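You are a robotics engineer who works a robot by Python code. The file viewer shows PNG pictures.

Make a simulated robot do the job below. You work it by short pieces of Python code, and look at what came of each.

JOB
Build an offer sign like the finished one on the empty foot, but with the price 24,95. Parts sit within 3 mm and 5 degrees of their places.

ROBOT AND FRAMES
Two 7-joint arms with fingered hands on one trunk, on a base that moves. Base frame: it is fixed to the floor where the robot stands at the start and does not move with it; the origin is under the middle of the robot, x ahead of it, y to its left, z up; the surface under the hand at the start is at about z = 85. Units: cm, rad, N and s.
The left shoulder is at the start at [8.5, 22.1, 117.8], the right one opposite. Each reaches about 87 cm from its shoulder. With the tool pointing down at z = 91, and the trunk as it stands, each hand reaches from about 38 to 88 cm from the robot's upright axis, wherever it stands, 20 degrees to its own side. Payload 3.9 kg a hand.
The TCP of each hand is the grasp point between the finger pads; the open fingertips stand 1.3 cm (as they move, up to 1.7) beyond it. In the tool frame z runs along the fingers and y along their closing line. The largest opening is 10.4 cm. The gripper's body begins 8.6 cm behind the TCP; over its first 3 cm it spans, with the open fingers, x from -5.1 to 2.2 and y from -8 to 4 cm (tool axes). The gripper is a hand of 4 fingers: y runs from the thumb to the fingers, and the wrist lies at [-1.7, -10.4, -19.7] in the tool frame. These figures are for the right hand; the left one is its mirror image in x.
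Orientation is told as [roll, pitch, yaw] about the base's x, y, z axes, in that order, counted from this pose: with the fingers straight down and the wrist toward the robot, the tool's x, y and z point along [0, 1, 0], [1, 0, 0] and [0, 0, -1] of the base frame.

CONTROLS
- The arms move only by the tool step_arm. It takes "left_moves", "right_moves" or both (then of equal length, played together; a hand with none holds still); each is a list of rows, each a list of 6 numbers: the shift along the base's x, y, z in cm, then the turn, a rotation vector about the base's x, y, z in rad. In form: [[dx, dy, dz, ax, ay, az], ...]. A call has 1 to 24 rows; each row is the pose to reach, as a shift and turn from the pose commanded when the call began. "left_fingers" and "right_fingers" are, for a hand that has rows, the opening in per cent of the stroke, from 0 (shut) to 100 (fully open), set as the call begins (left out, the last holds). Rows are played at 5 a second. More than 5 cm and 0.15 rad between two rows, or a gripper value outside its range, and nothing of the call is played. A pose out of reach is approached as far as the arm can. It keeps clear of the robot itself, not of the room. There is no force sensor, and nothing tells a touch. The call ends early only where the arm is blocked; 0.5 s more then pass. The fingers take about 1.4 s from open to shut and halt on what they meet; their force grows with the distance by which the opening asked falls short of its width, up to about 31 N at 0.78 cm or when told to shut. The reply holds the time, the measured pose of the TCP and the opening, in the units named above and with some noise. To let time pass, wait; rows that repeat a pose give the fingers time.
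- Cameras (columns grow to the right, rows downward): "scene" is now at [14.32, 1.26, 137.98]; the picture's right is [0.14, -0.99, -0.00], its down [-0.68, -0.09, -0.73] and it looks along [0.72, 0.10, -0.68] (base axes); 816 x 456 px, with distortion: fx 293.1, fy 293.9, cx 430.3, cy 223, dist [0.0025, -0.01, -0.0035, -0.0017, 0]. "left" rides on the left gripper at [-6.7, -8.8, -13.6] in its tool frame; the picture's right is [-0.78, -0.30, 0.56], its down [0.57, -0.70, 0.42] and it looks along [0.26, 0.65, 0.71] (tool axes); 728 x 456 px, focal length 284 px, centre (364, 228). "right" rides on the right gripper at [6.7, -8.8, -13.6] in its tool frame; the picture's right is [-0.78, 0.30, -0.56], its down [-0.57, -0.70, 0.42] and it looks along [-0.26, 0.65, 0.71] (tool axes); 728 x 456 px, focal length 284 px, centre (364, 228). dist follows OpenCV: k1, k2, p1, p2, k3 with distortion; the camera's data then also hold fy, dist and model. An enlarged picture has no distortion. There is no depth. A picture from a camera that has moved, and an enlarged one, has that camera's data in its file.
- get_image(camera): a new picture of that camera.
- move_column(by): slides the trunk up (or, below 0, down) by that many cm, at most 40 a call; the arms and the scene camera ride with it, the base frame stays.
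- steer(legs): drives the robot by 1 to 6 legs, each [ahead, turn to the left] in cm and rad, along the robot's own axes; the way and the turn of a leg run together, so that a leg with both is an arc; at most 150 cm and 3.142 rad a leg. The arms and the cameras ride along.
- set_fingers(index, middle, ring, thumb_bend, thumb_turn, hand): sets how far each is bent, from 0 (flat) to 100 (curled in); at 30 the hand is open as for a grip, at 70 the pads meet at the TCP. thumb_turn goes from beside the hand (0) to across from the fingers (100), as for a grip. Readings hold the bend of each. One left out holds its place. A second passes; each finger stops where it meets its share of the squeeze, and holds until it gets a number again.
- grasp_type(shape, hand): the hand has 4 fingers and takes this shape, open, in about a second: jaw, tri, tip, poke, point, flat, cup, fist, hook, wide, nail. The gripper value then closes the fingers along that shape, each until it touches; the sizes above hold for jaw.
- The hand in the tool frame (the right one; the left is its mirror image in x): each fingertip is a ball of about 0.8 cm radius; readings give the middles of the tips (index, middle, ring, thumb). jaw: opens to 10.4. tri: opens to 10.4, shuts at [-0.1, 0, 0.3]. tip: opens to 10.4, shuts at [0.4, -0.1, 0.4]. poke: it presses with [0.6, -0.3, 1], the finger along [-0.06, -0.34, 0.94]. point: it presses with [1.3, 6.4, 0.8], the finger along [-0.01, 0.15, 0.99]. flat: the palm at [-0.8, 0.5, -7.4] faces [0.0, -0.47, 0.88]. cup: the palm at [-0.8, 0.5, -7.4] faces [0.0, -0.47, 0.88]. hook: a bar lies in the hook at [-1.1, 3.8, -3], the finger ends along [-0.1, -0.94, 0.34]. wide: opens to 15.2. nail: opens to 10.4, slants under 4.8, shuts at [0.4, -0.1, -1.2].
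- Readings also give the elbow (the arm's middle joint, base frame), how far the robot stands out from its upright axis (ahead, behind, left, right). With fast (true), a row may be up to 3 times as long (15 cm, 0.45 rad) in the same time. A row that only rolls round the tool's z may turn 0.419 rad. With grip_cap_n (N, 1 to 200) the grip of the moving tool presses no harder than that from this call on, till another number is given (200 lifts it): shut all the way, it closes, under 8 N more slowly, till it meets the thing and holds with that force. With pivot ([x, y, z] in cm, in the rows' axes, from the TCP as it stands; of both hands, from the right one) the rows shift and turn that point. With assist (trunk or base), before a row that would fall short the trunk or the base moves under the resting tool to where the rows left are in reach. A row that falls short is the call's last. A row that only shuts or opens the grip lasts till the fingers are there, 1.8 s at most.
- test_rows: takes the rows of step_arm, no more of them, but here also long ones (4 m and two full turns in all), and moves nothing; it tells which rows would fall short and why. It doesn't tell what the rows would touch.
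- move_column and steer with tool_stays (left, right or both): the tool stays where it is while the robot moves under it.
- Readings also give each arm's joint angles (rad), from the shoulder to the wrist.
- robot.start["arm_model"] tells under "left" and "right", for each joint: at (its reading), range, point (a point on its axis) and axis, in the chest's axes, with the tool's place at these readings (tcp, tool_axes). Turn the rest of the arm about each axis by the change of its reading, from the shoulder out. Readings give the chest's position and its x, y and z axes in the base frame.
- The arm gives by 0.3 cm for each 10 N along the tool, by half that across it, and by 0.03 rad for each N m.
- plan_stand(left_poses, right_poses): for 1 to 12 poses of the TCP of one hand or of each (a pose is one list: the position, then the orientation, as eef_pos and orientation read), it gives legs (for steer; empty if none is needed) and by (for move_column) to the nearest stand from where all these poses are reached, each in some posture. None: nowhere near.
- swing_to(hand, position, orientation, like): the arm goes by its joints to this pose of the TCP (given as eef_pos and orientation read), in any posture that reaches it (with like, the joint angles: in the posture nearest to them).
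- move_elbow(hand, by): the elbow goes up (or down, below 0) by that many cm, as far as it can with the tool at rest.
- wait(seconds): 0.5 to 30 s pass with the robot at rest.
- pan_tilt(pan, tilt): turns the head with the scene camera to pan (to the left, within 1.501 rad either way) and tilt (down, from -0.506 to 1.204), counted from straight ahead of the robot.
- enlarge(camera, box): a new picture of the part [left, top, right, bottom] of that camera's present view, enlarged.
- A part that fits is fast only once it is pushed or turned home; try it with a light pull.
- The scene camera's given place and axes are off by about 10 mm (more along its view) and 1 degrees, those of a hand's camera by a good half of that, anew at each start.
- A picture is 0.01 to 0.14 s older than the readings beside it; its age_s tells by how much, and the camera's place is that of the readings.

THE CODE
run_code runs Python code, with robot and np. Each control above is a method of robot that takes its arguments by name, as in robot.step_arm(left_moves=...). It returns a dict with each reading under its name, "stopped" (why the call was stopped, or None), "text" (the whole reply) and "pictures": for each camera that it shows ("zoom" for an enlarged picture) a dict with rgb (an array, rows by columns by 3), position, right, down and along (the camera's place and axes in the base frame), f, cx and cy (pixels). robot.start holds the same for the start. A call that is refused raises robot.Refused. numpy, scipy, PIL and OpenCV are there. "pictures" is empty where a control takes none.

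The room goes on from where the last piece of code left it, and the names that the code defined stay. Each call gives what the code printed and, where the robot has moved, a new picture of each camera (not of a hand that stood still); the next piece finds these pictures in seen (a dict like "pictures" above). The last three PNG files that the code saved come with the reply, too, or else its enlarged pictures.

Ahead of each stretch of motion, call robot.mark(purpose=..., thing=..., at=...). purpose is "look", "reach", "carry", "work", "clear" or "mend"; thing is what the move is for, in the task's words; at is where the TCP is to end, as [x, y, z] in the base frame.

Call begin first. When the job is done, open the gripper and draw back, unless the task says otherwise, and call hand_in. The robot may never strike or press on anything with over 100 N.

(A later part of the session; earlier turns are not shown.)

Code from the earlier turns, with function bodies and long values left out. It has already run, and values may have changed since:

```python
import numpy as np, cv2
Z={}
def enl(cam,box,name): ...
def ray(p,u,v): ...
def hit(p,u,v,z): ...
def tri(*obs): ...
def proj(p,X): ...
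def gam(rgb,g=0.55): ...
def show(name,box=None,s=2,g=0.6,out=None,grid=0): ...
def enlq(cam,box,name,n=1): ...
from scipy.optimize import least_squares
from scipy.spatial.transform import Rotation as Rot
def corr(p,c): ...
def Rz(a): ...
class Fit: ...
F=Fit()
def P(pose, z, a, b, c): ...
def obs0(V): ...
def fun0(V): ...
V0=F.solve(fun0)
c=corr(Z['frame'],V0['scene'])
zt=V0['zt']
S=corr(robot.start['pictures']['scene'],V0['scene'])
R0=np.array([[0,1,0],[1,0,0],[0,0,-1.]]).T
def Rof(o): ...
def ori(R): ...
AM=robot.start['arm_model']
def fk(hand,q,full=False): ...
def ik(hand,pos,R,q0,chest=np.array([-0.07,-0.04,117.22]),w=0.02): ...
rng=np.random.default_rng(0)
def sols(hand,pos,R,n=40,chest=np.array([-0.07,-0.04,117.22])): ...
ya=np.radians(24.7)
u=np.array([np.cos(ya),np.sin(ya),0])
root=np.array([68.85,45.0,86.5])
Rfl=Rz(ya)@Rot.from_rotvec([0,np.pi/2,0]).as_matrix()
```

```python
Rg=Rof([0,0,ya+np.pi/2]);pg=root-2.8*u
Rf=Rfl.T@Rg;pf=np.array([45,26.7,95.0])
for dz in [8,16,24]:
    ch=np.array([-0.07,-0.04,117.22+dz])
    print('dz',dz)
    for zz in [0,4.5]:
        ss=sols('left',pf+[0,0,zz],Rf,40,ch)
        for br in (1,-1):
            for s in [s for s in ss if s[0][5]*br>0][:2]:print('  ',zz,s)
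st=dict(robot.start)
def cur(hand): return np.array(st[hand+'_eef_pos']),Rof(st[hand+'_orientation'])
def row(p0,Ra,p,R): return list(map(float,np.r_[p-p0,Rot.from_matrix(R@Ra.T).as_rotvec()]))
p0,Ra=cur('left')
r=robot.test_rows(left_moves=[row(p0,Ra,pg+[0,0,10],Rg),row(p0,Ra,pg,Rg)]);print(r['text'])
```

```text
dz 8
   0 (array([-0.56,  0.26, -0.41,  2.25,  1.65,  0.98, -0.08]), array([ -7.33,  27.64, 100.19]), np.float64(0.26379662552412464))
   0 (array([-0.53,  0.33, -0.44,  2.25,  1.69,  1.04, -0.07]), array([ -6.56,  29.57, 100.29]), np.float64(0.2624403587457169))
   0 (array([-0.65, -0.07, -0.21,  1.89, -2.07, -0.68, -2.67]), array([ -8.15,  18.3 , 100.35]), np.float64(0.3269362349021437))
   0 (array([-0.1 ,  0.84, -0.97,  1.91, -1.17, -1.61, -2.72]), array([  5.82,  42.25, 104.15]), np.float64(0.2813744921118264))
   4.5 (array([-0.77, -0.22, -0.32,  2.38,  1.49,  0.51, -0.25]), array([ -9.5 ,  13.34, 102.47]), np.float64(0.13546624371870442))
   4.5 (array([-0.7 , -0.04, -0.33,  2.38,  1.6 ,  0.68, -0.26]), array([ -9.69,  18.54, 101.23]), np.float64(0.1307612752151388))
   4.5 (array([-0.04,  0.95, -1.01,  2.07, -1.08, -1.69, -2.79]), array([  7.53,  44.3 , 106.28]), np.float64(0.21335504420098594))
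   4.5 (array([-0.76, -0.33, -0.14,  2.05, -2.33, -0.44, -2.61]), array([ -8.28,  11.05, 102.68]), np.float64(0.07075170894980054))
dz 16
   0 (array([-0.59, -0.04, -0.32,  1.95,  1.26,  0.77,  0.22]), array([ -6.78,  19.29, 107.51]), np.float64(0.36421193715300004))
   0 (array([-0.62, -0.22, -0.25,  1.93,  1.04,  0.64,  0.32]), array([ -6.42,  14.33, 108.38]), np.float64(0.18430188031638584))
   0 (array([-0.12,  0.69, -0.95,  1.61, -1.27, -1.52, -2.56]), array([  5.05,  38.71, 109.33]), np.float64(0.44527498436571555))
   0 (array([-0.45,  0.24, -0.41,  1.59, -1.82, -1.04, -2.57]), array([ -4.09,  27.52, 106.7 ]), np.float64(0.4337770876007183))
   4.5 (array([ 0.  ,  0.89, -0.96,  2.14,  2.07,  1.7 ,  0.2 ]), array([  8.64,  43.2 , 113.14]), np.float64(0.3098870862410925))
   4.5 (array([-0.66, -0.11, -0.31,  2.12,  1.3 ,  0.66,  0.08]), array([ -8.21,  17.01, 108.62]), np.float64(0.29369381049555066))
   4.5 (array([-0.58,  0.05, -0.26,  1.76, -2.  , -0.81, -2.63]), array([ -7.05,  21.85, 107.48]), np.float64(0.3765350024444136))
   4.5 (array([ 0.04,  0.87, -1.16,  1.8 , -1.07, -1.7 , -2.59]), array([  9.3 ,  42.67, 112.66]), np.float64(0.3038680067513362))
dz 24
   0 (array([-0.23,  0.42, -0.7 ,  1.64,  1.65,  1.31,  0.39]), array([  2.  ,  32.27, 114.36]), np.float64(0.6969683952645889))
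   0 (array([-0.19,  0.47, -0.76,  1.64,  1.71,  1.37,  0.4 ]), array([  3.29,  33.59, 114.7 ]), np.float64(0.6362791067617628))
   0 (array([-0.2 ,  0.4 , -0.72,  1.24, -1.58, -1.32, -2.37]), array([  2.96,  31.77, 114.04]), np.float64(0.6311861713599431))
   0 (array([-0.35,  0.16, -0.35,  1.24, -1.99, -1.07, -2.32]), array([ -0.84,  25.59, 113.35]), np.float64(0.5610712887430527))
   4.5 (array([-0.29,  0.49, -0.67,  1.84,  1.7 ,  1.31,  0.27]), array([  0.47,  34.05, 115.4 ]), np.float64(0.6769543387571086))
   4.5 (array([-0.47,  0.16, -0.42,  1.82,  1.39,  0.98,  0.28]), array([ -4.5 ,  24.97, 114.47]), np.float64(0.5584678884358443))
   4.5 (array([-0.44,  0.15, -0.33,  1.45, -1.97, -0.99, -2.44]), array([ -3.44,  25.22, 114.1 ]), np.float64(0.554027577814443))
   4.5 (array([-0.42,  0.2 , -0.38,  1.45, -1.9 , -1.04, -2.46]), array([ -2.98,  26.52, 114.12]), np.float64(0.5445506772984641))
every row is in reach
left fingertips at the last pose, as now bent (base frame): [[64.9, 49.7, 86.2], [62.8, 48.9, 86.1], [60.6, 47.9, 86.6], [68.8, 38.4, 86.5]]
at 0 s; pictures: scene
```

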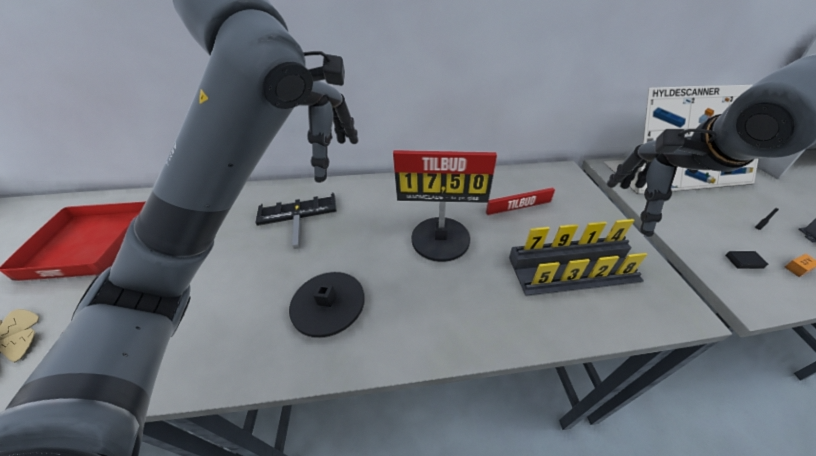

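```python
ch0=np.array([-0.07,-0.04,117.22])
qs=np.array(st['left_joint angles'])
def sim(hand,qa,qb,ch,n=9):
    for t in np.linspace(0,1,n):
        p,R,pts=fk(hand,qa+(qb-qa)*t,True)
        print('   %.2f tcp'%t,p+ch,'z',R[:,2],'x',R[:,0],'wrist',pts[5]+ch,'elb',pts[3]+ch)
for h in [10,20]:
  for like in ([1.2,0.2,1.0,1.3,1.8,1.6,-1.7],[0.8,0.6,-0.1,1.3,2.7,1.9,-1.7],[1.3,0.8,-1.2,1.3,1.,-1.7,2.2],[0.9,0.8,-0.3,1.3,0,-1.9,2.2]):
    q,e=ik('left',pg+[0,0,h],Rg,np.array(like),w=0.05);print(h,q,e)
q,e=ik('left',pg+[0,0,14],Rg,np.array([1.2,0.2,1.0,1.3,1.8,1.6,-1.7]),w=0.05)
sim('left',qs,q,ch0)
ch=ch0+[0,0,18]
qa,e=ik('left',pg+[0,0,20],Rg,np.array([1.3,0.8,-1.2,1.3,1.,-1.7,2.2]),ch,w=0.05);print(qa,e)
qb,e=ik('left',pf+[0,0,12],Rf,np.array([-0.3,0.4,-0.6,2,1.6,1.2,0.2]),ch,w=0.05);print(qb,e)
sim('left',qa,qb,ch)
```

```text
10 [ 1.23  0.12  1.    0.96  1.75  1.78 -1.88] 8.126123992601729e-05
10 [ 1.07  0.37  0.45  0.88  2.35  1.99 -1.74] 0.0003857483695088099
10 [ 1.29  0.87 -1.23  0.94  1.07 -1.91  2.25] 9.704899649055068e-05
10 [ 1.17  0.78 -0.93  0.88  0.79 -1.99  2.17] 0.0006416169461221412
20 [ 1.38  0.19  0.95  0.93  1.69  1.9  -1.98] 0.00011249088589359697
20 [ 1.31  0.27  0.75  0.91  1.91  1.99 -1.95] 0.0003931830067833975
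20 [ 1.52  0.92 -1.39  0.92  1.22 -1.99  2.19] 0.00014855830771099755
20 [ 1.33  0.34  0.35  0.51 -0.72 -1.99  1.63] 0.0008592277690622808
   0.00 tcp [ 54.31  22.6  114.84] z [ 0. -0. -1.] x [-0.  1. -0.] wrist [ 43.86  24.3  134.49] elb [ 28.55  40.   107.01]
   0.12 tcp [ 61.31  17.99 124.13] z [ 0.33 -0.3  -0.89] x [ 0.41  0.9  -0.15] wrist [ 46.6   28.8  136.97] elb [ 30.26  38.04 107.2 ]
   0.25 tcp [ 65.58  18.25 136.84] z [ 0.64 -0.56 -0.52] x [ 0.62  0.78 -0.08] wrist [ 49.25  33.41 138.04] elb [ 31.81  35.96 107.55]
   0.38 tcp [ 67.26  25.63 148.72] z [ 0.83 -0.56  0.03] x [ 0.56  0.83 -0.02] wrist [ 52.06  37.56 137.56] elb [ 33.2   33.79 108.02]
   0.50 tcp [ 67.55  39.23 154.12] z [ 0.86 -0.18  0.47] x [ 0.31  0.92 -0.23] wrist [ 55.2   40.64 135.58] elb [ 34.4   31.52 108.61]
   0.62 tcp [ 67.98  53.93 148.9 ] z [0.79 0.4  0.46] x [-0.01  0.76 -0.64] wrist [ 58.69  42.11 132.4 ] elb [ 35.4   29.17 109.28]
   0.75 tcp [ 68.99  62.21 133.65] z [ 0.66  0.75 -0.05] x [-0.36  0.26 -0.9 ] wrist [ 62.4   41.53 128.43] elb [ 36.19  26.74 110.01]
   0.88 tcp [ 69.16  58.6  114.57] z [ 0.41  0.58 -0.7 ] x [-0.7  -0.29 -0.65] wrist [ 66.02  38.71 124.19] elb [ 36.76  24.24 110.8 ]
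   1.00 tcp [ 66.31  43.83 100.5 ] z [ 0.  0. -1.] x [-0.91 -0.42 -0.  ] wrist [ 69.15  33.64 120.15] elb [ 37.08  21.68 111.61]
[ 1.2   0.78 -1.27  0.83  1.05 -1.78  2.28] 0.0001709860705320414
[-0.46  0.5  -0.49  2.32  1.81  1.2  -0.1 ] 0.00010581712584079974
   0.00 tcp [ 66.31  43.83 106.5 ] z [ 0.  0. -1.] x [-0.91 -0.42 -0.  ] wrist [ 69.15  33.64 126.15] elb [ 34.29  34.78 131.  ]
   0.12 tcp [65.78 30.96 93.41] z [-0.09 -0.4  -0.91] x [-1.    0.07  0.06] wrist [ 65.34  29.42 115.67] elb [ 32.1   35.55 125.61]
   0.25 tcp [62.07 17.01 87.06] z [-0.17 -0.7  -0.69] x [-0.89  0.41 -0.19] wrist [ 59.7   25.35 107.62] elb [ 28.81  36.18 120.7 ]
   0.38 tcp [57.98  5.6  87.53] z [-0.18 -0.89 -0.42] x [-0.71  0.41 -0.57] wrist [ 53.15  21.67 102.25] elb [ 24.55  36.61 116.48]
   0.50 tcp [55.44 -0.6  92.67] z [-0.05 -0.99 -0.16] x [-0.48  0.17 -0.86] wrist [46.45 18.68 99.42] elb [ 19.47  36.79 113.16]
   0.62 tcp [54.62 -0.41 99.26] z [ 0.21 -0.98  0.05] x [-0.2  -0.1  -0.98] wrist [40.17 16.59 98.78] elb [ 13.79  36.66 110.87]
   0.75 tcp [ 54.04   5.68 104.54] z [ 0.55 -0.81  0.19] x [ 0.05 -0.19 -0.98] wrist [34.56 15.53 99.84] elb [  7.73  36.19 109.73]
   0.88 tcp [ 51.44  15.72 107.04] z [ 0.87 -0.46  0.18] x [ 0.15 -0.11 -0.98] wrist [ 29.66  15.47 102.14] elb [  1.55  35.36 109.81]
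   1.00 tcp [ 45.   26.7 107. ] z [1. 0. 0.] x [ 0.  0. -1.] wrist [ 25.35  16.25 105.32] elb [ -4.47  34.17 111.1 ]
at 0 s; pictures: none, as the robot has not moved
```

```python
rgL=np.array(AM['left']['range'])
qg,e=ik('left',pg+[0,0,8],Rg,np.array([1.2,0.2,1.0,1.1,1.8,1.6,-1.7]),w=0.05)
def pathcost(qm):
    r=[]
    pts=[];Rs=[]
    for qa,qb in((qs,qm),(qm,qg)):
        for t in np.linspace(0,1,7)[(0 if qa is qs else 1):]:
            p,R=fk('left',qa+(qb-qa)*t);pts.append(p+ch0);Rs.append(R)
    pts=np.array(pts)
    r+=list(np.diff(pts,axis=0).ravel()*0.5)
    r+=[8*Rot.from_matrix(Rs[i+1]@Rs[i].T).magnitude() for i in range(len(Rs)-1)]
    r+=list(2*np.maximum(0,100-pts[:7,2]))
    r+=list(2*np.maximum(0,pts[:,0]-74))
    r+=[30*max(0,0.6-qm[5])]
    r+=list(1.0*(qm-qs))+list(1.0*(qm-qg))
    return np.array(r)
best=[]
for i in range(6):
    q0=np.clip((qs+qg)/2+rng.normal(0,.6,7),rgL[:,0]+.11,rgL[:,1]-.11);q0[5]=.7
    o=least_squares(pathcost,q0,bounds=(rgL[:,0]+.1,rgL[:,1]-.1),max_nfev=60);best.append((o.cost,o.x));print(o.cost,o.x)
best.sort(key=lambda a:a[0]);qm=best[0][1]
sim('left',qs,qm,ch0,7);sim('left',qm,qg,ch0,7)
```

```text
136.77200480752037 [ 0.25 -0.3   0.21  1.6   0.3   0.57 -0.69]
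136.77200489183846 [ 0.25 -0.3   0.21  1.6   0.3   0.57 -0.69]
136.77200477713131 [ 0.25 -0.3   0.21  1.6   0.3   0.57 -0.69]
136.77200551678916 [ 0.25 -0.3   0.21  1.6   0.3   0.57 -0.69]
136.77200486800413 [ 0.25 -0.3   0.21  1.6   0.3   0.57 -0.69]
136.7720047625785 [ 0.25 -0.3   0.21  1.6   0.3   0.57 -0.69]
   0.00 tcp [ 54.31  22.6  114.84] z [ 0. -0. -1.] x [-0.  1. -0.] wrist [ 43.86  24.3  134.49] elb [ 28.55  40.   107.01]
   0.17 tcp [ 61.41  17.48 114.63] z [ 0.23 -0.25 -0.94] x [ 0.27  0.95 -0.19] wrist [ 47.52  26.17 129.79] elb [ 28.27  36.47 102.28]
   0.33 tcp [ 67.49  15.64 115.35] z [ 0.49 -0.43 -0.76] x [ 0.41  0.88 -0.23] wrist [ 50.55  27.58 123.62] elb [27.   32.47 98.07]
   0.50 tcp [ 72.07  17.41 115.17] z [ 0.74 -0.44 -0.51] x [ 0.4   0.9  -0.19] wrist [ 52.57  28.21 116.2 ] elb [24.92 28.08 94.66]
   0.67 tcp [ 74.21  21.84 112.79] z [ 0.93 -0.26 -0.27] x [ 0.22  0.96 -0.14] wrist [ 53.24  27.73 107.92] elb [22.25 23.42 92.24]
   0.83 tcp [ 72.95  27.08 107.95] z [ 0.99  0.08 -0.1 ] x [-0.09  0.99 -0.12] wrist [52.39 25.9  99.34] elb [19.24 18.62 90.96]
   1.00 tcp [ 67.83  31.07 101.5 ] z [ 0.89  0.46 -0.01] x [-0.46  0.88 -0.09] wrist [49.98 22.58 91.14] elb [16.18 13.83 90.89]
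   0.00 tcp [ 67.83  31.07 101.5 ] z [ 0.89  0.46 -0.01] x [-0.46  0.88 -0.09] wrist [49.98 22.58 91.14] elb [16.18 13.83 90.89]
   0.17 tcp [ 67.8   39.2  102.94] z [0.74 0.68 0.02] x [-0.66  0.72 -0.23] wrist [53.97 25.45 92.09] elb [20.36 15.59 92.07]
   0.33 tcp [ 66.57  46.77 102.74] z [ 0.52  0.85 -0.09] x [-0.81  0.46 -0.38] wrist [57.83 28.08 94.22] elb [24.44 17.18 94.09]
   0.50 tcp [ 64.91  52.11 100.62] z [ 0.3   0.9  -0.32] x [-0.88  0.13 -0.46] wrist [61.43 30.28 97.51] elb [28.23 18.58 96.9 ]
   0.67 tcp [63.9  53.74 97.26] z [ 0.12  0.77 -0.63] x [-0.89 -0.2  -0.41] wrist [ 64.63  31.93 101.96] elb [ 31.57  19.79 100.42]
   0.83 tcp [64.41 50.86 94.43] z [ 0.03  0.45 -0.89] x [-0.88 -0.41 -0.23] wrist [ 67.28  33.02 107.53] elb [ 34.3   20.84 104.53]
   1.00 tcp [66.31 43.83 94.5 ] z [ 0.  0. -1.] x [-0.91 -0.42 -0.  ] wrist [ 69.15  33.64 114.15] elb [ 36.33  21.74 109.09]
at 0 s; pictures: none, as the robot has not moved
```

```python
def dsign(p):
    q=np.array([66.7,np.clip(p[1],-4.5,16),min(p[2],109.5)]);return np.linalg.norm(p-q)
def pathcost(qm):
    r=[];pts=[];Rs=[]
    for qa,qb in((qs,qm),(qm,qg)):
        for t in np.linspace(0,1,7)[(0 if qa is qs else 1):]:
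            p,R,J=fk('left',qa+(qb-qa)*t,True);p=p+ch0;J=J+ch0;pts.append(p);Rs.append(R)
            r+=[2*max(0,106-J[3][2]),2*max(0,110-J[5][2]),2*max(0,14-dsign(p)),2*max(0,14-dsign(J[5])),2*max(0,p[0]-(94-0.28*(p[1]-30)-16))]
    pts=np.array(pts)
    r+=list(np.diff(pts,axis=0).ravel()*0.5)
    r+=[8*Rot.from_matrix(Rs[i+1]@Rs[i].T).magnitude() for i in range(len(Rs)-1)]
    r+=list(2*np.maximum(0,102-pts[:7,2]))
    r+=[30*max(0,0.6-qm[5])]
    r+=list(1.0*(qm-qs))+list(1.0*(qm-qg))
    return np.array(r)
best=[]
for i in range(10):
    q0=np.clip((qs+qg)/2+rng.normal(0,1.2,7),rgL[:,0]+.11,rgL[:,1]-.11);q0[5]=.7
    o=least_squares(pathcost,q0,bounds=(rgL[:,0]+.1,rgL[:,1]-.1),max_nfev=60);best.append((o.cost,o.x));print(o.cost,o.x)
best.sort(key=lambda a:a[0]);qm=best[0][1]
sim('left',qs,qm,ch0,7);sim('left',qm,qg,ch0,7)
```

```text
186.03182840306226 [ 1.17 -0.21  0.81  1.27  0.15  0.56 -0.91]
186.0318284119827 [ 1.17 -0.21  0.81  1.27  0.15  0.56 -0.91]
186.0318285992588 [ 1.17 -0.21  0.81  1.27  0.15  0.56 -0.91]
186.03182865925854 [ 1.17 -0.21  0.81  1.27  0.15  0.56 -0.91]
186.03182859754355 [ 1.17 -0.21  0.81  1.27  0.15  0.56 -0.91]
186.0318286319928 [ 1.17 -0.21  0.81  1.27  0.15  0.56 -0.91]
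186.03182879951927 [ 1.17 -0.21  0.81  1.27  0.15  0.56 -0.91]
186.0318286425704 [ 1.17 -0.21  0.81  1.27  0.15  0.56 -0.91]
186.03182841046666 [ 1.17 -0.21  0.81  1.27  0.15  0.56 -0.91]
186.0318284644696 [ 1.17 -0.21  0.81  1.27  0.15  0.56 -0.91]
   0.00 tcp [ 54.31  22.6  114.84] z [ 0. -0. -1.] x [-0.  1. -0.] wrist [ 43.86  24.3  134.49] elb [ 28.55  40.   107.01]
   0.17 tcp [ 62.69  20.23 124.68] z [ 0.41 -0.26 -0.88] x [ 0.25  0.95 -0.17] wrist [ 45.94  28.54 136.86] elb [ 30.98  36.04 105.99]
   0.33 tcp [ 68.58  22.78 134.77] z [ 0.75 -0.37 -0.55] x [ 0.35  0.92 -0.15] wrist [ 48.61  32.55 136.79] elb [ 32.91  31.69 105.44]
   0.50 tcp [ 72.35  29.04 141.33] z [ 0.95 -0.26 -0.17] x [ 0.25  0.96 -0.11] wrist [ 52.08  35.23 134.31] elb [ 34.23  27.05 105.32]
   0.67 tcp [ 74.63  36.   142.4 ] z [0.99 0.03 0.1 ] x [-0.02  0.99 -0.14] wrist [ 56.18  35.57 129.84] elb [ 34.85  22.24 105.56]
   0.83 tcp [ 75.66  40.4  138.4 ] z [0.9  0.39 0.21] x [-0.35  0.91 -0.22] wrist [ 60.33  32.88 124.03] elb [ 34.72  17.39 106.08]
   1.00 tcp [ 75.16  40.16 131.39] z [0.69 0.7  0.17] x [-0.66  0.71 -0.25] wrist [ 63.66  26.89 117.61] elb [ 33.77  12.64 106.79]
   0.00 tcp [ 75.16  40.16 131.39] z [0.69 0.7  0.17] x [-0.66  0.71 -0.25] wrist [ 63.66  26.89 117.61] elb [ 33.77  12.64 106.79]
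   0.17 tcp [ 73.34  45.6  127.28] z [0.56 0.82 0.06] x [-0.73  0.53 -0.44] wrist [ 65.16  28.17 115.99] elb [ 34.4   14.12 107.07]
   0.33 tcp [ 71.47  50.05 121.16] z [ 0.43  0.89 -0.15] x [-0.78  0.28 -0.56] wrist [ 66.43  29.28 114.73] elb [ 34.95  15.63 107.39]
   0.50 tcp [ 69.77  52.49 113.66] z [ 0.3   0.85 -0.43] x [-0.82  0.   -0.57] wrist [ 67.47  30.29 113.89] elb [ 35.42  17.14 107.76]
   0.67 tcp [ 68.36  52.24 105.83] z [ 0.19  0.68 -0.71] x [-0.85 -0.25 -0.46] wrist [ 68.28  31.28 113.52] elb [ 35.8   18.67 108.17]
   0.83 tcp [67.24 49.17 99.02] z [ 0.09  0.38 -0.92] x [-0.88 -0.4  -0.25] wrist [ 68.84  32.37 113.62] elb [ 36.11  20.21 108.61]
   1.00 tcp [66.31 43.83 94.5 ] z [ 0.  0. -1.] x [-0.91 -0.42 -0.  ] wrist [ 69.15  33.64 114.15] elb [ 36.33  21.74 109.09]
at 0 s; pictures: none, as the robot has not moved
```

```python
def pathcost(qm):
    r=[];pts=[];Rs=[]
    for qa,qb in((qs,qm),(qm,qg)):
        for t in np.linspace(0,1,7)[(0 if qa is qs else 1):]:
            p,R,J=fk('left',qa+(qb-qa)*t,True);p=p+ch0;J=J+ch0;pts.append(p);Rs.append(R)
            r+=[3*max(0,99-J[3][2]),3*max(0,103-J[5][2]),3*max(0,16-dsign(p)),3*max(0,14-dsign(J[5])),2*max(0,p[0]-(94-0.28*(p[1]-30)-16))]
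    pts=np.array(pts)
    r+=list(np.diff(pts,axis=0).ravel()*0.5)
    r+=[8*Rot.from_matrix(Rs[i+1]@Rs[i].T).magnitude() for i in range(len(Rs)-1)]
    r+=list(2*np.maximum(0,102-pts[:7,2]))
    r+=[30*max(0,0.7-qm[5])]
    r+=list(1.0*(qm-qs))+list(1.0*(qm-qg))
    return np.array(r)
o=least_squares(pathcost,qm,bounds=(rgL[:,0]+.1,rgL[:,1]-.1),max_nfev=60);qm=o.x;print(o.cost,qm)
sim('left',qs,qm,ch0,7);sim('left',qm,qg,ch0,7)
for t in np.linspace(0,1,9):
    p,R=fk('left',qs+(qm-qs)*t);p=p+ch0
    tips=np.array(st['left_fingertips'])@R.T+p
    print('%.2f'%t,[round(dsign(a),1) for a in tips],round(dsign(p+R@[-6.7,-8.8,-13.6]),1))
```

```text
175.95745167487104 [ 0.94 -0.3   0.84  1.32 -0.09  0.67 -0.68]
   0.00 tcp [ 54.31  22.6  114.84] z [ 0. -0. -1.] x [-0.  1. -0.] wrist [ 43.86  24.3  134.49] elb [ 28.55  40.   107.01]
   0.17 tcp [ 63.12  20.89 123.49] z [ 0.41 -0.28 -0.87] x [ 0.2   0.96 -0.21] wrist [ 46.11  28.91 135.52] elb [ 30.43  35.96 104.92]
   0.33 tcp [ 69.43  24.84 131.65] z [ 0.75 -0.37 -0.55] x [ 0.28  0.93 -0.24] wrist [ 48.89  33.32 133.74] elb [ 31.72  31.51 103.26]
   0.50 tcp [ 73.27  32.41 135.34] z [ 0.95 -0.21 -0.21] x [ 0.16  0.96 -0.22] wrist [ 52.17  36.35 129.21] elb [ 32.37  26.75 102.05]
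   0.67 tcp [ 74.91  39.76 133.24] z [0.99 0.11 0.01] x [-0.1   0.97 -0.22] wrist [ 55.59  36.99 122.4 ] elb [ 32.32  21.83 101.3 ]
   0.83 tcp [ 74.58  43.43 126.78] z [0.89 0.45 0.11] x [-0.42  0.88 -0.22] wrist [ 58.52  34.53 114.08] elb [ 31.54  16.88 101.  ]
   1.00 tcp [ 72.41  41.73 118.65] z [0.68 0.72 0.15] x [-0.7   0.7  -0.16] wrist [ 60.16  28.74 105.26] elb [ 30.01  12.04 101.15]
   0.00 tcp [ 72.41  41.73 118.65] z [0.68 0.72 0.15] x [-0.7   0.7  -0.16] wrist [ 60.16  28.74 105.26] elb [ 30.01  12.04 101.15]
   0.17 tcp [ 69.96  46.95 117.14] z [0.52 0.85 0.09] x [-0.78  0.51 -0.36] wrist [ 62.12  29.84 105.14] elb [ 31.39  13.64 102.1 ]
   0.33 tcp [ 67.62  51.3  113.34] z [ 0.35  0.93 -0.1 ] x [-0.82  0.25 -0.51] wrist [ 64.01  30.68 105.6 ] elb [ 32.66  15.26 103.22]
   0.50 tcp [ 65.94  53.64 107.84] z [ 0.21  0.9  -0.39] x [-0.84 -0.04 -0.54] wrist [ 65.75  31.35 106.71] elb [ 33.8   16.88 104.49]
   0.67 tcp [ 65.24  53.18 101.84] z [ 0.1   0.72 -0.69] x [-0.85 -0.3  -0.44] wrist [ 67.26  31.98 108.53] elb [ 34.8   18.51 105.91]
   0.83 tcp [65.5  49.72 96.9 ] z [ 0.04  0.4  -0.91] x [-0.86 -0.44 -0.24] wrist [ 68.42  32.7  111.04] elb [ 35.65  20.13 107.45]
   1.00 tcp [66.31 43.83 94.5 ] z [ 0.  0. -1.] x [-0.91 -0.42 -0.  ] wrist [ 69.15  33.64 114.15] elb [ 36.33  21.74 109.09]
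0.00 [np.float64(9.8), np.float64(11.1), np.float64(13.0), np.float64(20.3)] 28.4
0.12 [np.float64(13.9), np.float64(14.1), np.float64(15.1), np.float64(15.8)] 29.6
0.25 [np.float64(23.2), np.float64(23.4), np.float64(23.9), np.float64(16.6)] 29.8
0.38 [np.float64(31.2), np.float64(31.6), np.float64(32.3), np.float64(21.1)] 28.7
0.50 [np.float64(36.5), np.float64(37.3), np.float64(38.1), np.float64(25.8)] 26.4
0.62 [np.float64(39.0), np.float64(40.0), np.float64(40.9), np.float64(29.2)] 23.2
0.75 [np.float64(38.6), np.float64(39.7), np.float64(40.7), np.float64(30.6)] 19.3
0.88 [np.float64(35.4), np.float64(36.6), np.float64(37.5), np.float64(29.8)] 15.2
1.00 [np.float64(29.9), np.float64(30.9), np.float64(31.7), np.float64(26.8)] 11.7
at 0 s; pictures: none, as the robot has not moved
```

```python
LOG=[]
def upd(r,quiet=False):
    global st
    for k,v in r.items():
        if k not in('pictures','text'): st[k]=v
    LOG.append({k:v for k,v in r.items() if k!='pictures'})
    if r.get('stopped'): print('STOPPED',r['stopped'])
    return r
def brief(h):
    print(h,st[h+'_eef_pos'],st[h+'_orientation'],'gap',st[h+'_finger_gap'],'q',st[h+'_joint angles'],'elbow',st[h+'_elbow'],'chest',st['chest position'],'t',st['time_s'])
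pg=root-3.2*u
pm,Rm=fk('left',qm);pm=pm+ch0
robot.mark(purpose='reach',thing='sign frame (by its stem)',at=[float(a) for a in pg])
r=upd(robot.swing_to(hand='left',position=pm.tolist(),orientation=ori(Rm).tolist(),like=qm.tolist()));brief('left')
if not r['stopped'] and np.abs(np.array(st['left_joint angles'])-qm).max()<0.5:
    qg,e=ik('left',pg+[0,0,8],Rg,np.array([1.2,0.2,1.0,1.1,1.8,1.6,-1.7]),w=0.05)
    r=upd(robot.swing_to(hand='left',position=(pg+[0,0,8]).tolist(),orientation=ori(Rg).tolist(),like=qg.tolist()));brief('left')
print(r['text'])
```

```text
Traceback (most recent call last):
  File "code14", line 15, in <module>
    r=upd(robot.swing_to(hand='left',position=pm.tolist(),orientation=ori(Rm).tolist(),like=qm.tolist()));brief('left')
          ~~~~~~~~~~~~~~^^^^^^^^^^^^^^^^^^^^^^^^^^^^^^^^^^^^^^^^^^^^^^^^^^^^^^^^^^^^^^^^^^^^^^^^^^^^^^^^
Refused: it found no way there; nothing moved
at 0 s; pictures: scene
```

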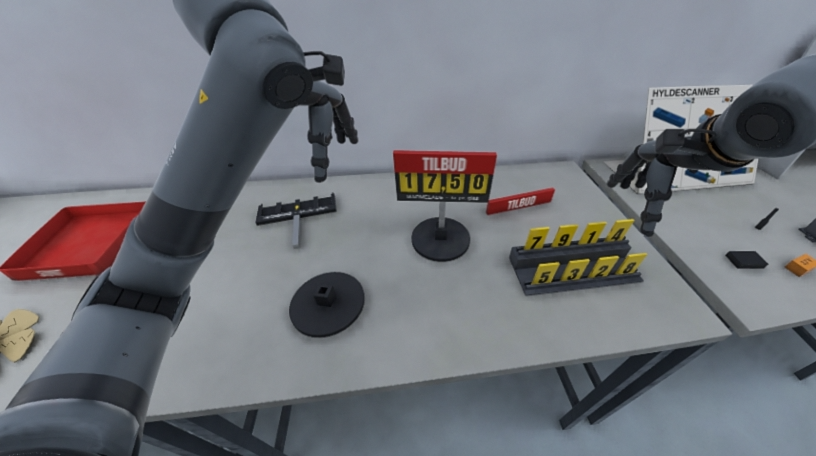

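```python
def segd(p,a,b):
    t=np.clip((p-a)@(b-a)/((b-a)@(b-a)),0,1);return np.linalg.norm(p-a-t*(b-a))
def dev(qa,qb,hand='left'):
    a=fk(hand,qa)[0];b=fk(hand,qb)[0]
    return max(segd(fk(hand,qa+(qb-qa)*t)[0],a,b) for t in np.linspace(0,1,11))
print(dev(qs,qm),dev(qm,qg))
qg,e=ik('left',pg+[0,0,8],Rg,np.array([1.2,0.2,1.0,1.1,1.8,1.6,-1.7]),w=0.05)
old=pathcost
def pathcost2(qm):
    return np.r_[old(qm),4*max(0,dev(qs,qm)-16),4*max(0,dev(qm,qg)-16)]
lo=rgL[:,0]+.1;lo[1]=0.1
res=[]
for i in range(4):
    q0=np.clip(qm+(rng.normal(0,.8,7) if i else 0),lo+.01,rgL[:,1]-.11)
    o=least_squares(pathcost2,q0,bounds=(lo,rgL[:,1]-.1),max_nfev=40);res.append((o.cost,o.x));print(o.cost,o.x)
res.sort(key=lambda a:a[0]);qm2=res[0][1]
print(dev(qs,qm2),dev(qm2,qg))
sim('left',qs,qm2,ch0,7);sim('left',qm2,qg,ch0,7)
```

```text
18.7944924573674 11.44568662389547
202.3787169854728 [ 0.89  0.1   0.71  1.2  -0.08  0.67 -0.46]
202.37871686838625 [ 0.89  0.1   0.71  1.2  -0.08  0.67 -0.46]
202.3787175381132 [ 0.89  0.1   0.71  1.2  -0.08  0.67 -0.46]
202.37871687994542 [ 0.89  0.1   0.71  1.2  -0.08  0.67 -0.46]
16.059563151710623 14.016914562956847
   0.00 tcp [ 54.31  22.6  114.84] z [ 0. -0. -1.] x [-0.  1. -0.] wrist [ 43.86  24.3  134.49] elb [ 28.55  40.   107.01]
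   0.17 tcp [ 63.56  22.87 122.78] z [ 0.4  -0.23 -0.89] x [ 0.14  0.97 -0.19] wrist [ 46.49  29.55 135.51] elb [ 29.8   37.55 105.69]
   0.33 tcp [ 70.12  28.15 130.79] z [ 0.74 -0.28 -0.61] x [ 0.19  0.96 -0.21] wrist [ 49.13  34.84 134.38] elb [ 30.81  34.92 104.51]
   0.50 tcp [ 73.49  36.59 135.75] z [ 0.95 -0.13 -0.28] x [ 0.09  0.98 -0.17] wrist [ 51.86  39.42 131.02] elb [ 31.59  32.15 103.48]
   0.67 tcp [ 74.05  45.08 136.35] z [0.99 0.15 0.01] x [-0.15  0.98 -0.12] wrist [ 54.62  42.61 125.64] elb [ 32.1   29.25 102.6 ]
   0.83 tcp [ 72.72  50.77 133.16] z [0.87 0.44 0.21] x [-0.43  0.9  -0.09] wrist [ 57.26  43.81 118.64] elb [ 32.34  26.25 101.87]
   1.00 tcp [ 70.39  52.05 127.64] z [0.66 0.65 0.37] x [-0.68  0.73 -0.06] wrist [ 59.5   42.62 110.59] elb [ 32.29  23.17 101.29]
   0.00 tcp [ 70.39  52.05 127.64] z [0.66 0.65 0.37] x [-0.68  0.73 -0.06] wrist [ 59.5   42.62 110.59] elb [ 32.29  23.17 101.29]
   0.17 tcp [ 66.98  56.4  125.97] z [0.48 0.81 0.33] x [-0.75  0.57 -0.33] wrist [ 61.14  42.29 109.69] elb [ 33.08  22.89 102.44]
   0.33 tcp [ 64.17  60.04 121.2 ] z [0.29 0.95 0.12] x [-0.78  0.31 -0.55] wrist [ 62.93  41.25 109.22] elb [ 33.82  22.59 103.63]
   0.50 tcp [ 62.68  61.38 113.92] z [ 0.15  0.96 -0.22] x [-0.78 -0.02 -0.63] wrist [ 64.73  39.62 109.37] elb [ 34.49  22.28 104.84]
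   0.67 tcp [ 62.79  59.17 105.66] z [ 0.08  0.8  -0.6 ] x [-0.78 -0.32 -0.53] wrist [ 66.39  37.63 110.24] elb [ 35.11  21.96 106.08]
   0.83 tcp [64.17 53.02 98.53] z [ 0.04  0.45 -0.89] x [-0.83 -0.48 -0.28] wrist [ 67.78  35.49 111.86] elb [ 35.66  21.63 107.33]
   1.00 tcp [65.94 43.66 94.5 ] z [ 0.  0. -1.] x [-0.91 -0.42 -0.  ] wrist [ 68.78  33.47 114.15] elb [ 36.15  21.28 108.61]
at 0 s; pictures: none, as the robot has not moved
```

```python
qm=qm2
pm,Rm=fk('left',qm);pm=pm+ch0
robot.mark(purpose='reach',thing='sign frame (by its stem)',at=[float(a) for a in pg])
r=upd(robot.swing_to(hand='left',position=pm.tolist(),orientation=ori(Rm).tolist(),like=qm.tolist()));brief('left')
if not r['stopped'] and np.abs(np.array(st['left_joint angles'])-qm).max()<0.5:
    r=upd(robot.swing_to(hand='left',position=(pg+[0,0,8]).tolist(),orientation=ori(Rg).tolist(),like=qg.tolist()));brief('left')
print(r['text'])
```

```text
Traceback (most recent call last):
  File "code16", line 5, in <module>
    r=upd(robot.swing_to(hand='left',position=pm.tolist(),orientation=ori(Rm).tolist(),like=qm.tolist()));brief('left')
          ~~~~~~~~~~~~~~^^^^^^^^^^^^^^^^^^^^^^^^^^^^^^^^^^^^^^^^^^^^^^^^^^^^^^^^^^^^^^^^^^^^^^^^^^^^^^^^
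Refused: it found no way there; nothing moved
at 0 s; pictures: scene
```

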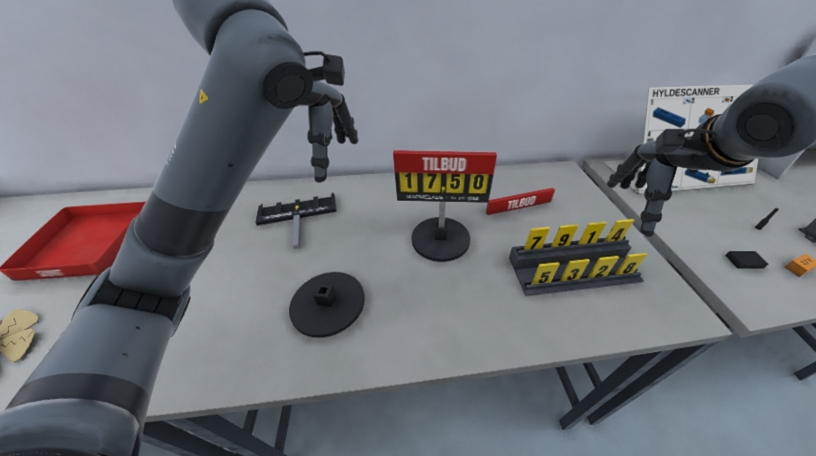

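```python
p0,Ra=cur('left')
def T(poses,hand='left'):
    p0,Ra=cur(hand)
    try:
        r=robot.test_rows(**{hand+'_moves':[row(p0,Ra,p,R) for p,R in poses]});print('  ',r['text'].replace('\n',' | '))
    except robot.Refused as e: print('  refused',e)
def jpath(qa,qb,n,hand='left',ch=ch0):
    return [(fk(hand,qa+(qb-qa)*t)[0]+ch,fk(hand,qa+(qb-qa)*t)[1]) for t in np.linspace(0,1,n+1)[1:]]
up=np.array([0,0,1.])
for fin in [np.array([58,30,105.]),np.array([45,26.7,100.])]:
    print('final',fin)
    print('direct');T([(pg+8*up,Rg),(pg,Rg),(pg+12*up,Rg),(fin,Rf)])
    print('flip');T(jpath(qs,qm,8)+jpath(qm,qg,6)+[(pg,Rg),(pg+12*up,Rg),(fin,Rf)])
    print('yaw back');T([(pg+8*up,Rg),(pg,Rg),(pg+12*up,Rg),(np.array([58,38,105.]),Rof([0,0,0.3])),(fin,Rf)])
```

```text
final [ 58.  30. 105.]
direct
   every row is in reach | left fingertips at the last pose, as now bent (base frame): [[58.3, 35.9, 106.3], [58.4, 36.0, 104.0], [58.0, 36.0, 101.6], [58.1, 24.0, 105.0]]
flip
   every row is in reach | left fingertips at the last pose, as now bent (base frame): [[58.3, 35.9, 106.3], [58.4, 36.0, 104.0], [58.0, 36.0, 101.6], [58.1, 24.0, 105.0]]
yaw back
   every row is in reach | left fingertips at the last pose, as now bent (base frame): [[58.3, 35.9, 106.3], [58.4, 36.0, 104.0], [58.0, 36.0, 101.6], [58.1, 24.0, 105.0]]
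final [ 45.   26.7 100. ]
direct
   every row is in reach | left fingertips at the last pose, as now bent (base frame): [[45.3, 32.6, 101.3], [45.4, 32.7, 99.0], [45.0, 32.7, 96.6], [45.1, 20.7, 100.0]]
flip
   every row is in reach | left fingertips at the last pose, as now bent (base frame): [[45.3, 32.6, 101.3], [45.4, 32.7, 99.0], [45.0, 32.7, 96.6], [45.1, 20.7, 100.0]]
yaw back
   left hand would fall short: row 5 (row 5: joint 3, 4, 7 at its end (1 is at the shoulder); short by 7.8 cm and 0.855 rad; another posture of the arm reaches the last pose; with assist the robot looks for a place from which the rows are in reach) | left fingertips at the last pose, as now bent (base frame): [[45.3, 32.6, 101.3], [45.4, 32.7, 99.0], [45.0, 32.7, 96.6], [45.1, 20.7, 100.0]]
at 0 s; pictures: scene
```

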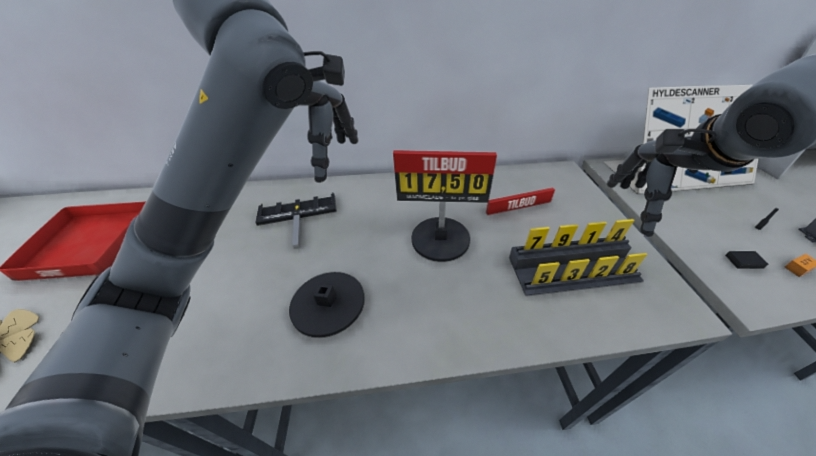

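```python
for dx,dy,dp in [(0,0,0),(-2,0,0),(0,-2,0),(0,2,0),(0,0,.08),(0,0,-.08)]:
    R=Rot.from_rotvec([0,dp,0]).as_matrix()@Rf
    f=np.array([45+dx,26.7+dy,0])
    print(dx,dy,dp);T([(pg+8*up,Rg),(pg,Rg),(pg+8*up,Rg),(f+103*up,R),(f+98*up,R),(f+96*up,R),(f+94*up,R),(f+93*up,R)])
for z in (100,94.6):
  ss=sols('left',np.array([45,26.7,z]),Rf,120)
  for s in sorted([s for s in ss if s[0][5]<0],key=lambda s:s[0][6])[::3]:print(z,s)
```

```text
0 0 0
   left hand would fall short: row 5, 6, 7, 8 (row 5: joint 7 at its end (1 is at the shoulder); short by 1.7 cm and 0.0 rad; another posture of the arm reaches the last pose; with assist the robot looks for a place from which the rows are in reach) | left fingertips at the last pose, as now bent (base frame): [[45.3, 32.6, 94.3], [45.4, 32.7, 92.0], [45.0, 32.7, 89.6], [45.1, 20.7, 93.0]]
-2 0 0
   left hand would fall short: row 5, 6, 7, 8 (row 5: joint 7 at its end (1 is at the shoulder); short by 2.5 cm and 0.017 rad; another posture of the arm reaches the last pose; with assist the robot looks for a place from which the rows are in reach) | left fingertips at the last pose, as now bent (base frame): [[43.3, 32.6, 94.3], [43.4, 32.7, 92.0], [43.0, 32.7, 89.6], [43.1, 20.7, 93.0]]
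0 -2 0
   left hand would fall short: row 5, 6, 7, 8 (row 5: joint 7 at its end (1 is at the shoulder); short by 1.6 cm and 0.0 rad; another posture of the arm reaches the last pose; with assist the robot looks for a place from which the rows are in reach) | left fingertips at the last pose, as now bent (base frame): [[45.3, 30.6, 94.3], [45.4, 30.7, 92.0], [45.0, 30.7, 89.6], [45.1, 18.7, 93.0]]
0 2 0
   left hand would fall short: row 5, 6, 7, 8 (row 5: joint 7 at its end (1 is at the shoulder); short by 1.7 cm and 0.0 rad; another posture of the arm reaches the last pose; with assist the robot looks for a place from which the rows are in reach) | left fingertips at the last pose, as now bent (base frame): [[45.3, 34.6, 94.3], [45.4, 34.7, 92.0], [45.0, 34.7, 89.6], [45.1, 22.7, 93.0]]
0 0 0.08
   left hand would fall short: row 7, 8 (row 7: joint 7 at its end (1 is at the shoulder); short by 1.7 cm and 0.0 rad; another posture of the arm reaches the last pose; with assist the robot looks for a place from which the rows are in reach) | left fingertips at the last pose, as now bent (base frame): [[45.4, 32.6, 94.2], [45.3, 32.7, 91.9], [44.7, 32.7, 89.6], [45.1, 20.7, 93.0]]
0 0 -0.08
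   left hand would fall short: row 5, 6, 7, 8 (row 5: joint 7 at its end (1 is at the shoulder); short by 5.1 cm and 0.017 rad; another posture of the arm reaches the last pose; with assist the robot looks for a place from which the rows are in reach) | left fingertips at the last pose, as now bent (base frame): [[45.2, 32.6, 94.3], [45.5, 32.7, 92.0], [45.3, 32.7, 89.6], [45.1, 20.7, 93.1]]
100 (array([-0.03,  1.02, -0.9 ,  2.31, -1.01, -1.73, -2.98]), array([  7.92,  45.75, 100.13]), np.float64(0.020000348995478312))
100 (array([ 0.06,  1.09, -1.  ,  2.32, -0.95, -1.8 , -2.93]), array([  9.99,  46.75, 101.84]), np.float64(0.07525275027537459))
100 (array([ 0.21,  1.17, -1.15,  2.34, -0.87, -1.89, -2.85]), array([ 12.73,  47.65, 104.21]), np.float64(0.11843670194807498))
100 (array([ 0.42,  1.25, -1.38,  2.36, -0.76, -1.99, -2.73]), array([ 16.1 ,  48.15, 107.26]), np.float64(0.0200025345996242))
100 (array([ 0.42,  1.25, -1.38,  2.36, -0.76, -1.99, -2.73]), array([ 16.1 ,  48.15, 107.26]), np.float64(0.020001703333308418))
100 (array([ 0.42,  1.25, -1.38,  2.36, -0.76, -1.99, -2.73]), array([ 16.1 ,  48.15, 107.26]), np.float64(0.020000033364545367))
94.6 (array([-0.69, -0.1 , -0.27,  2.11, -1.88, -0.64, -2.98]), array([-8.89, 17.1 , 93.  ]), np.float64(0.020000000000000462))
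94.6 (array([-0.69, -0.1 , -0.27,  2.11, -1.88, -0.64, -2.98]), array([-8.89, 17.1 , 93.  ]), np.float64(0.02000000299772786))
94.6 (array([-0.01,  1.  , -1.01,  2.17, -1.04, -1.73, -2.84]), array([ 8.37, 45.3 , 99.56]), np.float64(0.1617788590379643))
94.6 (array([-0.79, -0.38, -0.17,  2.14, -2.29, -0.38, -2.71]), array([-8.25,  9.53, 95.47]), np.float64(0.020000000000000073))
94.6 (array([-0.79, -0.38, -0.17,  2.14, -2.29, -0.38, -2.71]), array([-8.25,  9.53, 95.47]), np.float64(0.0200000000026746))
94.6 (array([ 0.35,  1.15, -1.39,  2.2 , -0.83, -1.94, -2.66]), array([ 15.31,  47.07, 104.35]), np.float64(0.06370093576838243))
94.6 (array([ 0.44,  1.17, -1.5 ,  2.21, -0.78, -1.99, -2.61]), array([ 16.91,  47.11, 105.52]), np.float64(0.020005777836107352))
94.6 (array([ 0.44,  1.17, -1.5 ,  2.21, -0.78, -1.99, -2.61]), array([ 16.91,  47.11, 105.52]), np.float64(0.020001671697084777))
94.6 (array([ 0.44,  1.17, -1.5 ,  2.21, -0.78, -1.99, -2.61]), array([ 16.91,  47.11, 105.52]), np.float64(0.020000000015261588))
at 0 s; pictures: scene
```

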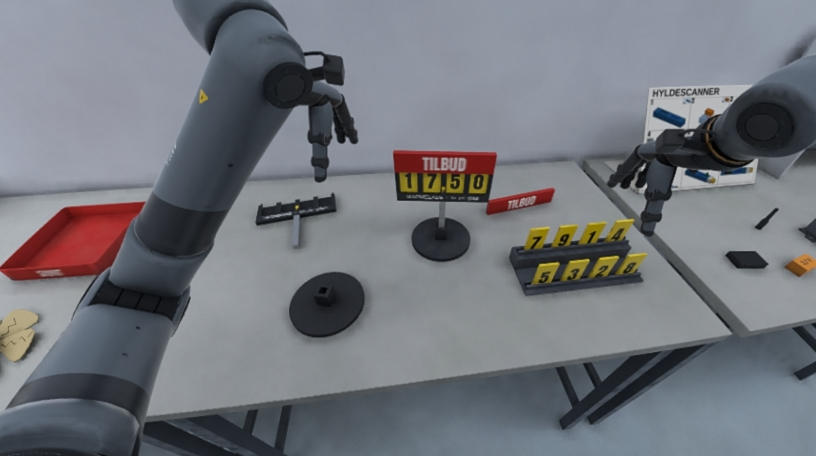

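```python
for x,z in ((45,103),(45,107),(45,112),(45,118),(55,100),(55,107)):
  ss=sols('left',np.array([x,26.7,z]),Rf,50)
  ss=sorted([s for s in ss if s[0][5]<0 and s[0][6]>0],key=lambda s:-s[2])
  for s in ss[:2]:print(x,z,s)
for z0 in (103,108,113):
    f=np.array([45,26.7,0]);print(z0)
    T([(pg+16*up,Rg),(pg+8*up,Rg),(pg+16*up,Rg),(f+(z0+8)*up,Rf),(f+(z0+4)*up,Rf),(f+z0*up,Rf)])
```

```text
45 103 (array([-0.57,  0.06, -0.41,  2.32, -1.51, -0.86,  2.87]), array([-6.95, 21.77, 91.43]), np.float64(0.13066134219238767))
45 103 (array([-0.68, -0.21, -0.37,  2.31, -1.68, -0.61,  2.88]), array([-7.83, 14.06, 93.2 ]), np.float64(0.1195641427268348))
45 107 (array([-0.54, -0.04, -0.43,  2.4 , -1.46, -0.84,  2.67]), array([-5.63, 18.94, 91.01]), np.float64(0.11273302839100374))
45 107 (array([-0.5 ,  0.06, -0.44,  2.4 , -1.41, -0.93,  2.68]), array([-5.  , 21.93, 90.54]), np.float64(0.1086230938255568))
45 112 (array([-0.36,  0.04, -0.47,  2.49, -1.3 , -1.04,  2.45]), array([-1.07, 21.67, 89.22]), np.float64(0.020000391815458318))
45 112 (array([-0.36,  0.04, -0.47,  2.49, -1.3 , -1.04,  2.45]), array([-1.07, 21.67, 89.22]), np.float64(0.020000350599223005))
55 100 (array([-0.23,  0.  , -0.27,  1.99, -1.44, -0.86,  2.87]), array([ 3.01, 21.54, 88.43]), np.float64(0.13131038374201465))
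55 100 (array([-0.2 ,  0.12, -0.33,  1.99, -1.37, -0.96,  2.89]), array([ 3.72, 24.87, 88.46]), np.float64(0.1073518798897446))
55 107 (array([-0.12, -0.  , -0.29,  2.13, -1.27, -0.96,  2.59]), array([ 6.13, 21.37, 88.2 ]), np.float64(0.3880149819230958))
55 107 (array([-0.02,  0.38, -0.43,  2.15, -1.09, -1.26,  2.75]), array([ 9.01, 31.85, 89.87]), np.float64(0.2507909836023168))
103
   every row is in reach | left fingertips at the last pose, as now bent (base frame): [[45.3, 32.6, 104.3], [45.4, 32.7, 102.0], [45.0, 32.7, 99.6], [45.1, 20.7, 103.0]]
108
   left hand would fall short: row 4, 5 (row 4: joint 4 at its end (1 is at the shoulder); short by 11.2 cm and 0.681 rad; another posture of the arm reaches the last pose; with assist the robot looks for a place from which the rows are in reach) | left fingertips at the last pose, as now bent (base frame): [[45.3, 32.6, 109.3], [45.4, 32.7, 107.0], [45.0, 32.7, 104.6], [45.1, 20.7, 108.0]]
113
   left hand would fall short: row 4, 5, 6 (row 4: joint 4, 6 at its end (1 is at the shoulder); short by 11.0 cm and 0.611 rad; another posture of the arm reaches the last pose; with assist the robot looks for a place from which the rows are in reach) | left fingertips at the last pose, as now bent (base frame): [[45.3, 32.6, 114.3], [45.4, 32.7, 112.0], [45.0, 32.7, 109.6], [45.1, 20.7, 113.0]]
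at 0 s; pictures: scene
```

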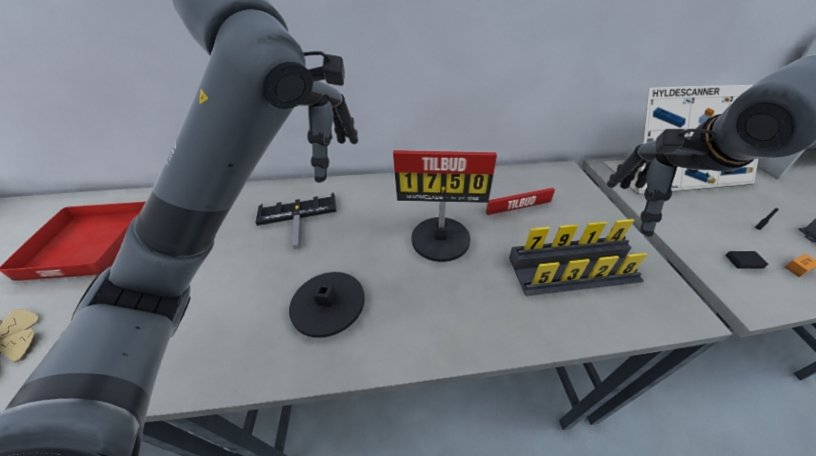

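```python
from scipy.spatial.transform import Slerp
from scipy.interpolate import CubicSpline, PchipInterpolator
CMD={h:cur(h) for h in('left','right')}
def plan(hand,wps,v=4.0,w=0.125,n=None,ease=True):
    p0,Ra=CMD[hand];Ps=np.array([p0]+[np.array(a[0],float) for a in wps]);Rs=Rot.from_matrix([Ra]+[a[1] for a in wps])
    d=np.maximum(np.linalg.norm(np.diff(Ps,axis=0),axis=1)/v,(Rs[1:]*Rs[:-1].inv()).magnitude()/w)+1e-4
    s=np.r_[0,np.cumsum(d)];sl=Slerp(s,Rs);ip=PchipInterpolator(s,Ps) if len(s)>2 else (lambda t:Ps[0]+np.outer(t/s[-1],Ps[1]-Ps[0]))
    N=n or max(1,int(np.ceil(s[-1]*(1.15 if ease and s[-1]>2 else 1))))
    while True:
        t=np.linspace(0,1,N+1)
        if ease and N>2: t=0.7*t+0.3*(3*t*t-2*t**3)
        t=np.clip(t*s[-1],0,s[-1]);pp=ip(t);rr=sl(t)
        if np.linalg.norm(np.diff(pp,axis=0),axis=1).max()<4.9 and (rr[1:]*rr[:-1].inv()).magnitude().max()<0.147: break
        N+=1
    return [(pp[i],rr[i].as_matrix()) for i in range(1,N+1)]
def play(paths,fingers={},**kw):
    N=len(next(iter(paths.values())));k=int(np.ceil(N/24));m=int(np.ceil(N/k))
    for i in range(0,N,m):
        a=dict(kw)
        for h,pt in paths.items():
            a[h+'_moves']=[row(*CMD[h],p,R) for p,R in pt[i:i+m]]
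            if h in fingers and i==0: a[h+'_fingers']=fingers[h]
        r=upd(robot.step_arm(**a))
        for h,pt in paths.items(): CMD[h]=pt[i:i+m][-1]
        bad=r['stopped'] or 'short' in r['text']
        if bad:
            print(r['text']);break
    for h in paths:
        p,R=cur(h);print(h,'err',p-CMD[h][0],np.round(Rot.from_matrix(R@CMD[h][1].T).as_rotvec(),3).tolist());brief(h)
    return r
def go(hand,wps,fingers=None,v=4.0,w=0.125,n=None,ease=True,**kw):
    return play({hand:plan(hand,wps,v,w,n,ease)},{} if fingers is None else {hand:fingers},**kw)
robot.mark(purpose='reach',thing='sign frame (by its stem)',at=[float(a) for a in pg])
r=go('left',[(pg+8*up,Rg)])
print(r['text'])
```

```text
left err [ 0.02  0.09 -0.17] [-0.006, 0.004, -0.005]
left [65.96, 43.75, 94.33] [0.006, 0.004, 1.997] gap 10.38 q [1.175, 0.829, -1.051, 0.948, 0.909, -1.943, 2.232] elbow [33.56, 36.37, 113.52] chest [-0.04, -0.05, 117.18] t 4.3
time_s: 4.3
left_eef_pos: [65.96, 43.75, 94.33]
left_orientation: [0.006, 0.004, 1.997]
left_finger_gap: 10.38
left_shape: jaw
left_bend: [30.0, 30.0, 30.0, 30.0, 98.0]
left_fingertips: [[-1.21, 5.96, 0.33], [1.08, 6.05, 0.42], [3.45, 5.98, 0.05], [0.02, -6.05, -0.02]]
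left_joint angles: [1.175, 0.829, -1.051, 0.948, 0.909, -1.943, 2.232]
left_elbow: [33.56, 36.37, 113.52]
right_eef_pos: [54.85, -26.05, 109.58]
right_orientation: [-0.001, -0.001, 0.0]
right_finger_gap: 10.36
right_shape: jaw
right_bend: [30.0, 30.0, 30.0, 30.0, 98.0]
right_fingertips: [[1.25, 5.92, 0.3], [-1.07, 6.09, 0.36], [-3.49, 6.04, 0.02], [0.04, -6.05, 0.07]]
right_joint angles: [0.956, 1.566, -0.599, 1.883, -1.726, 1.286, -2.527]
right_elbow: [18.43, -49.16, 122.32]
left joints allow a turn about the tool's z of: [3.142, -0.175]
trunk travel left (down, up): [-62.5, 31.5]
robot x, y, heading: [0.31, -0.07, -0.003]
stands out: [78.5, 23.5, 50.7, 55.8]
chest position: [-0.04, -0.05, 117.18]
chest axes: [[1.0, 0.0, -0.0005], [0.0, 1.0, 0.0001], [0.0005, -0.0001, 1.0]]
head pan, tilt: [0.136, 0.752]
at 4 s; pictures: scene, left
```

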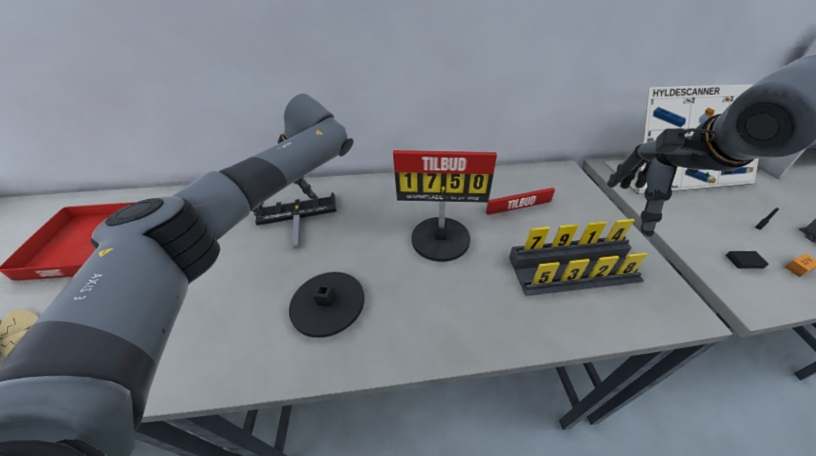

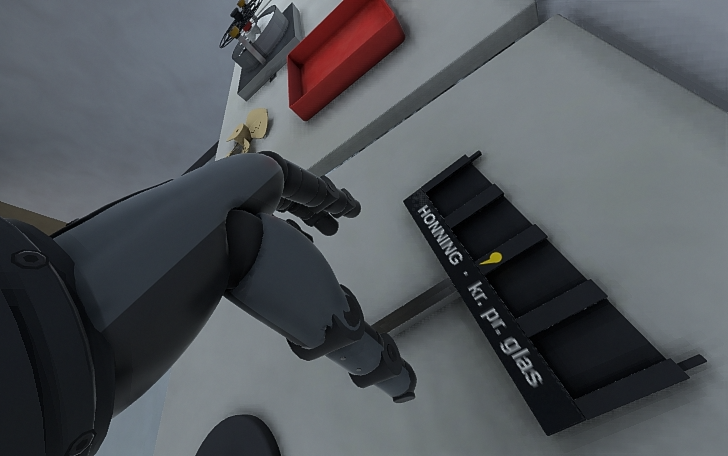

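```python
def snap(cam,name,box=None):
    if box is None:
        r=robot.get_image(camera=cam);p=dict(r['pictures'][cam])
    else:
        r=robot.enlarge(camera=cam,box=[int(round(b)) for b in box]);p=dict(r['pictures']['zoom'])
    p['cam']=cam;p['st']=dict(st);Z[name]=p;return p
snap('left','L1');snap('scene','S1')
snap('left','L1a',[395,135,595,275]);snap('left','L1b',[500,275,720,445]);snap('left','L1c',[365,235,545,350])
snap('scene','S1f',[250,188,342,252])
for n in 'abc': show('L1'+n,None,2,0.45,n)
```

```text
at 4 s; pictures: a.png, b.png, c.png
```

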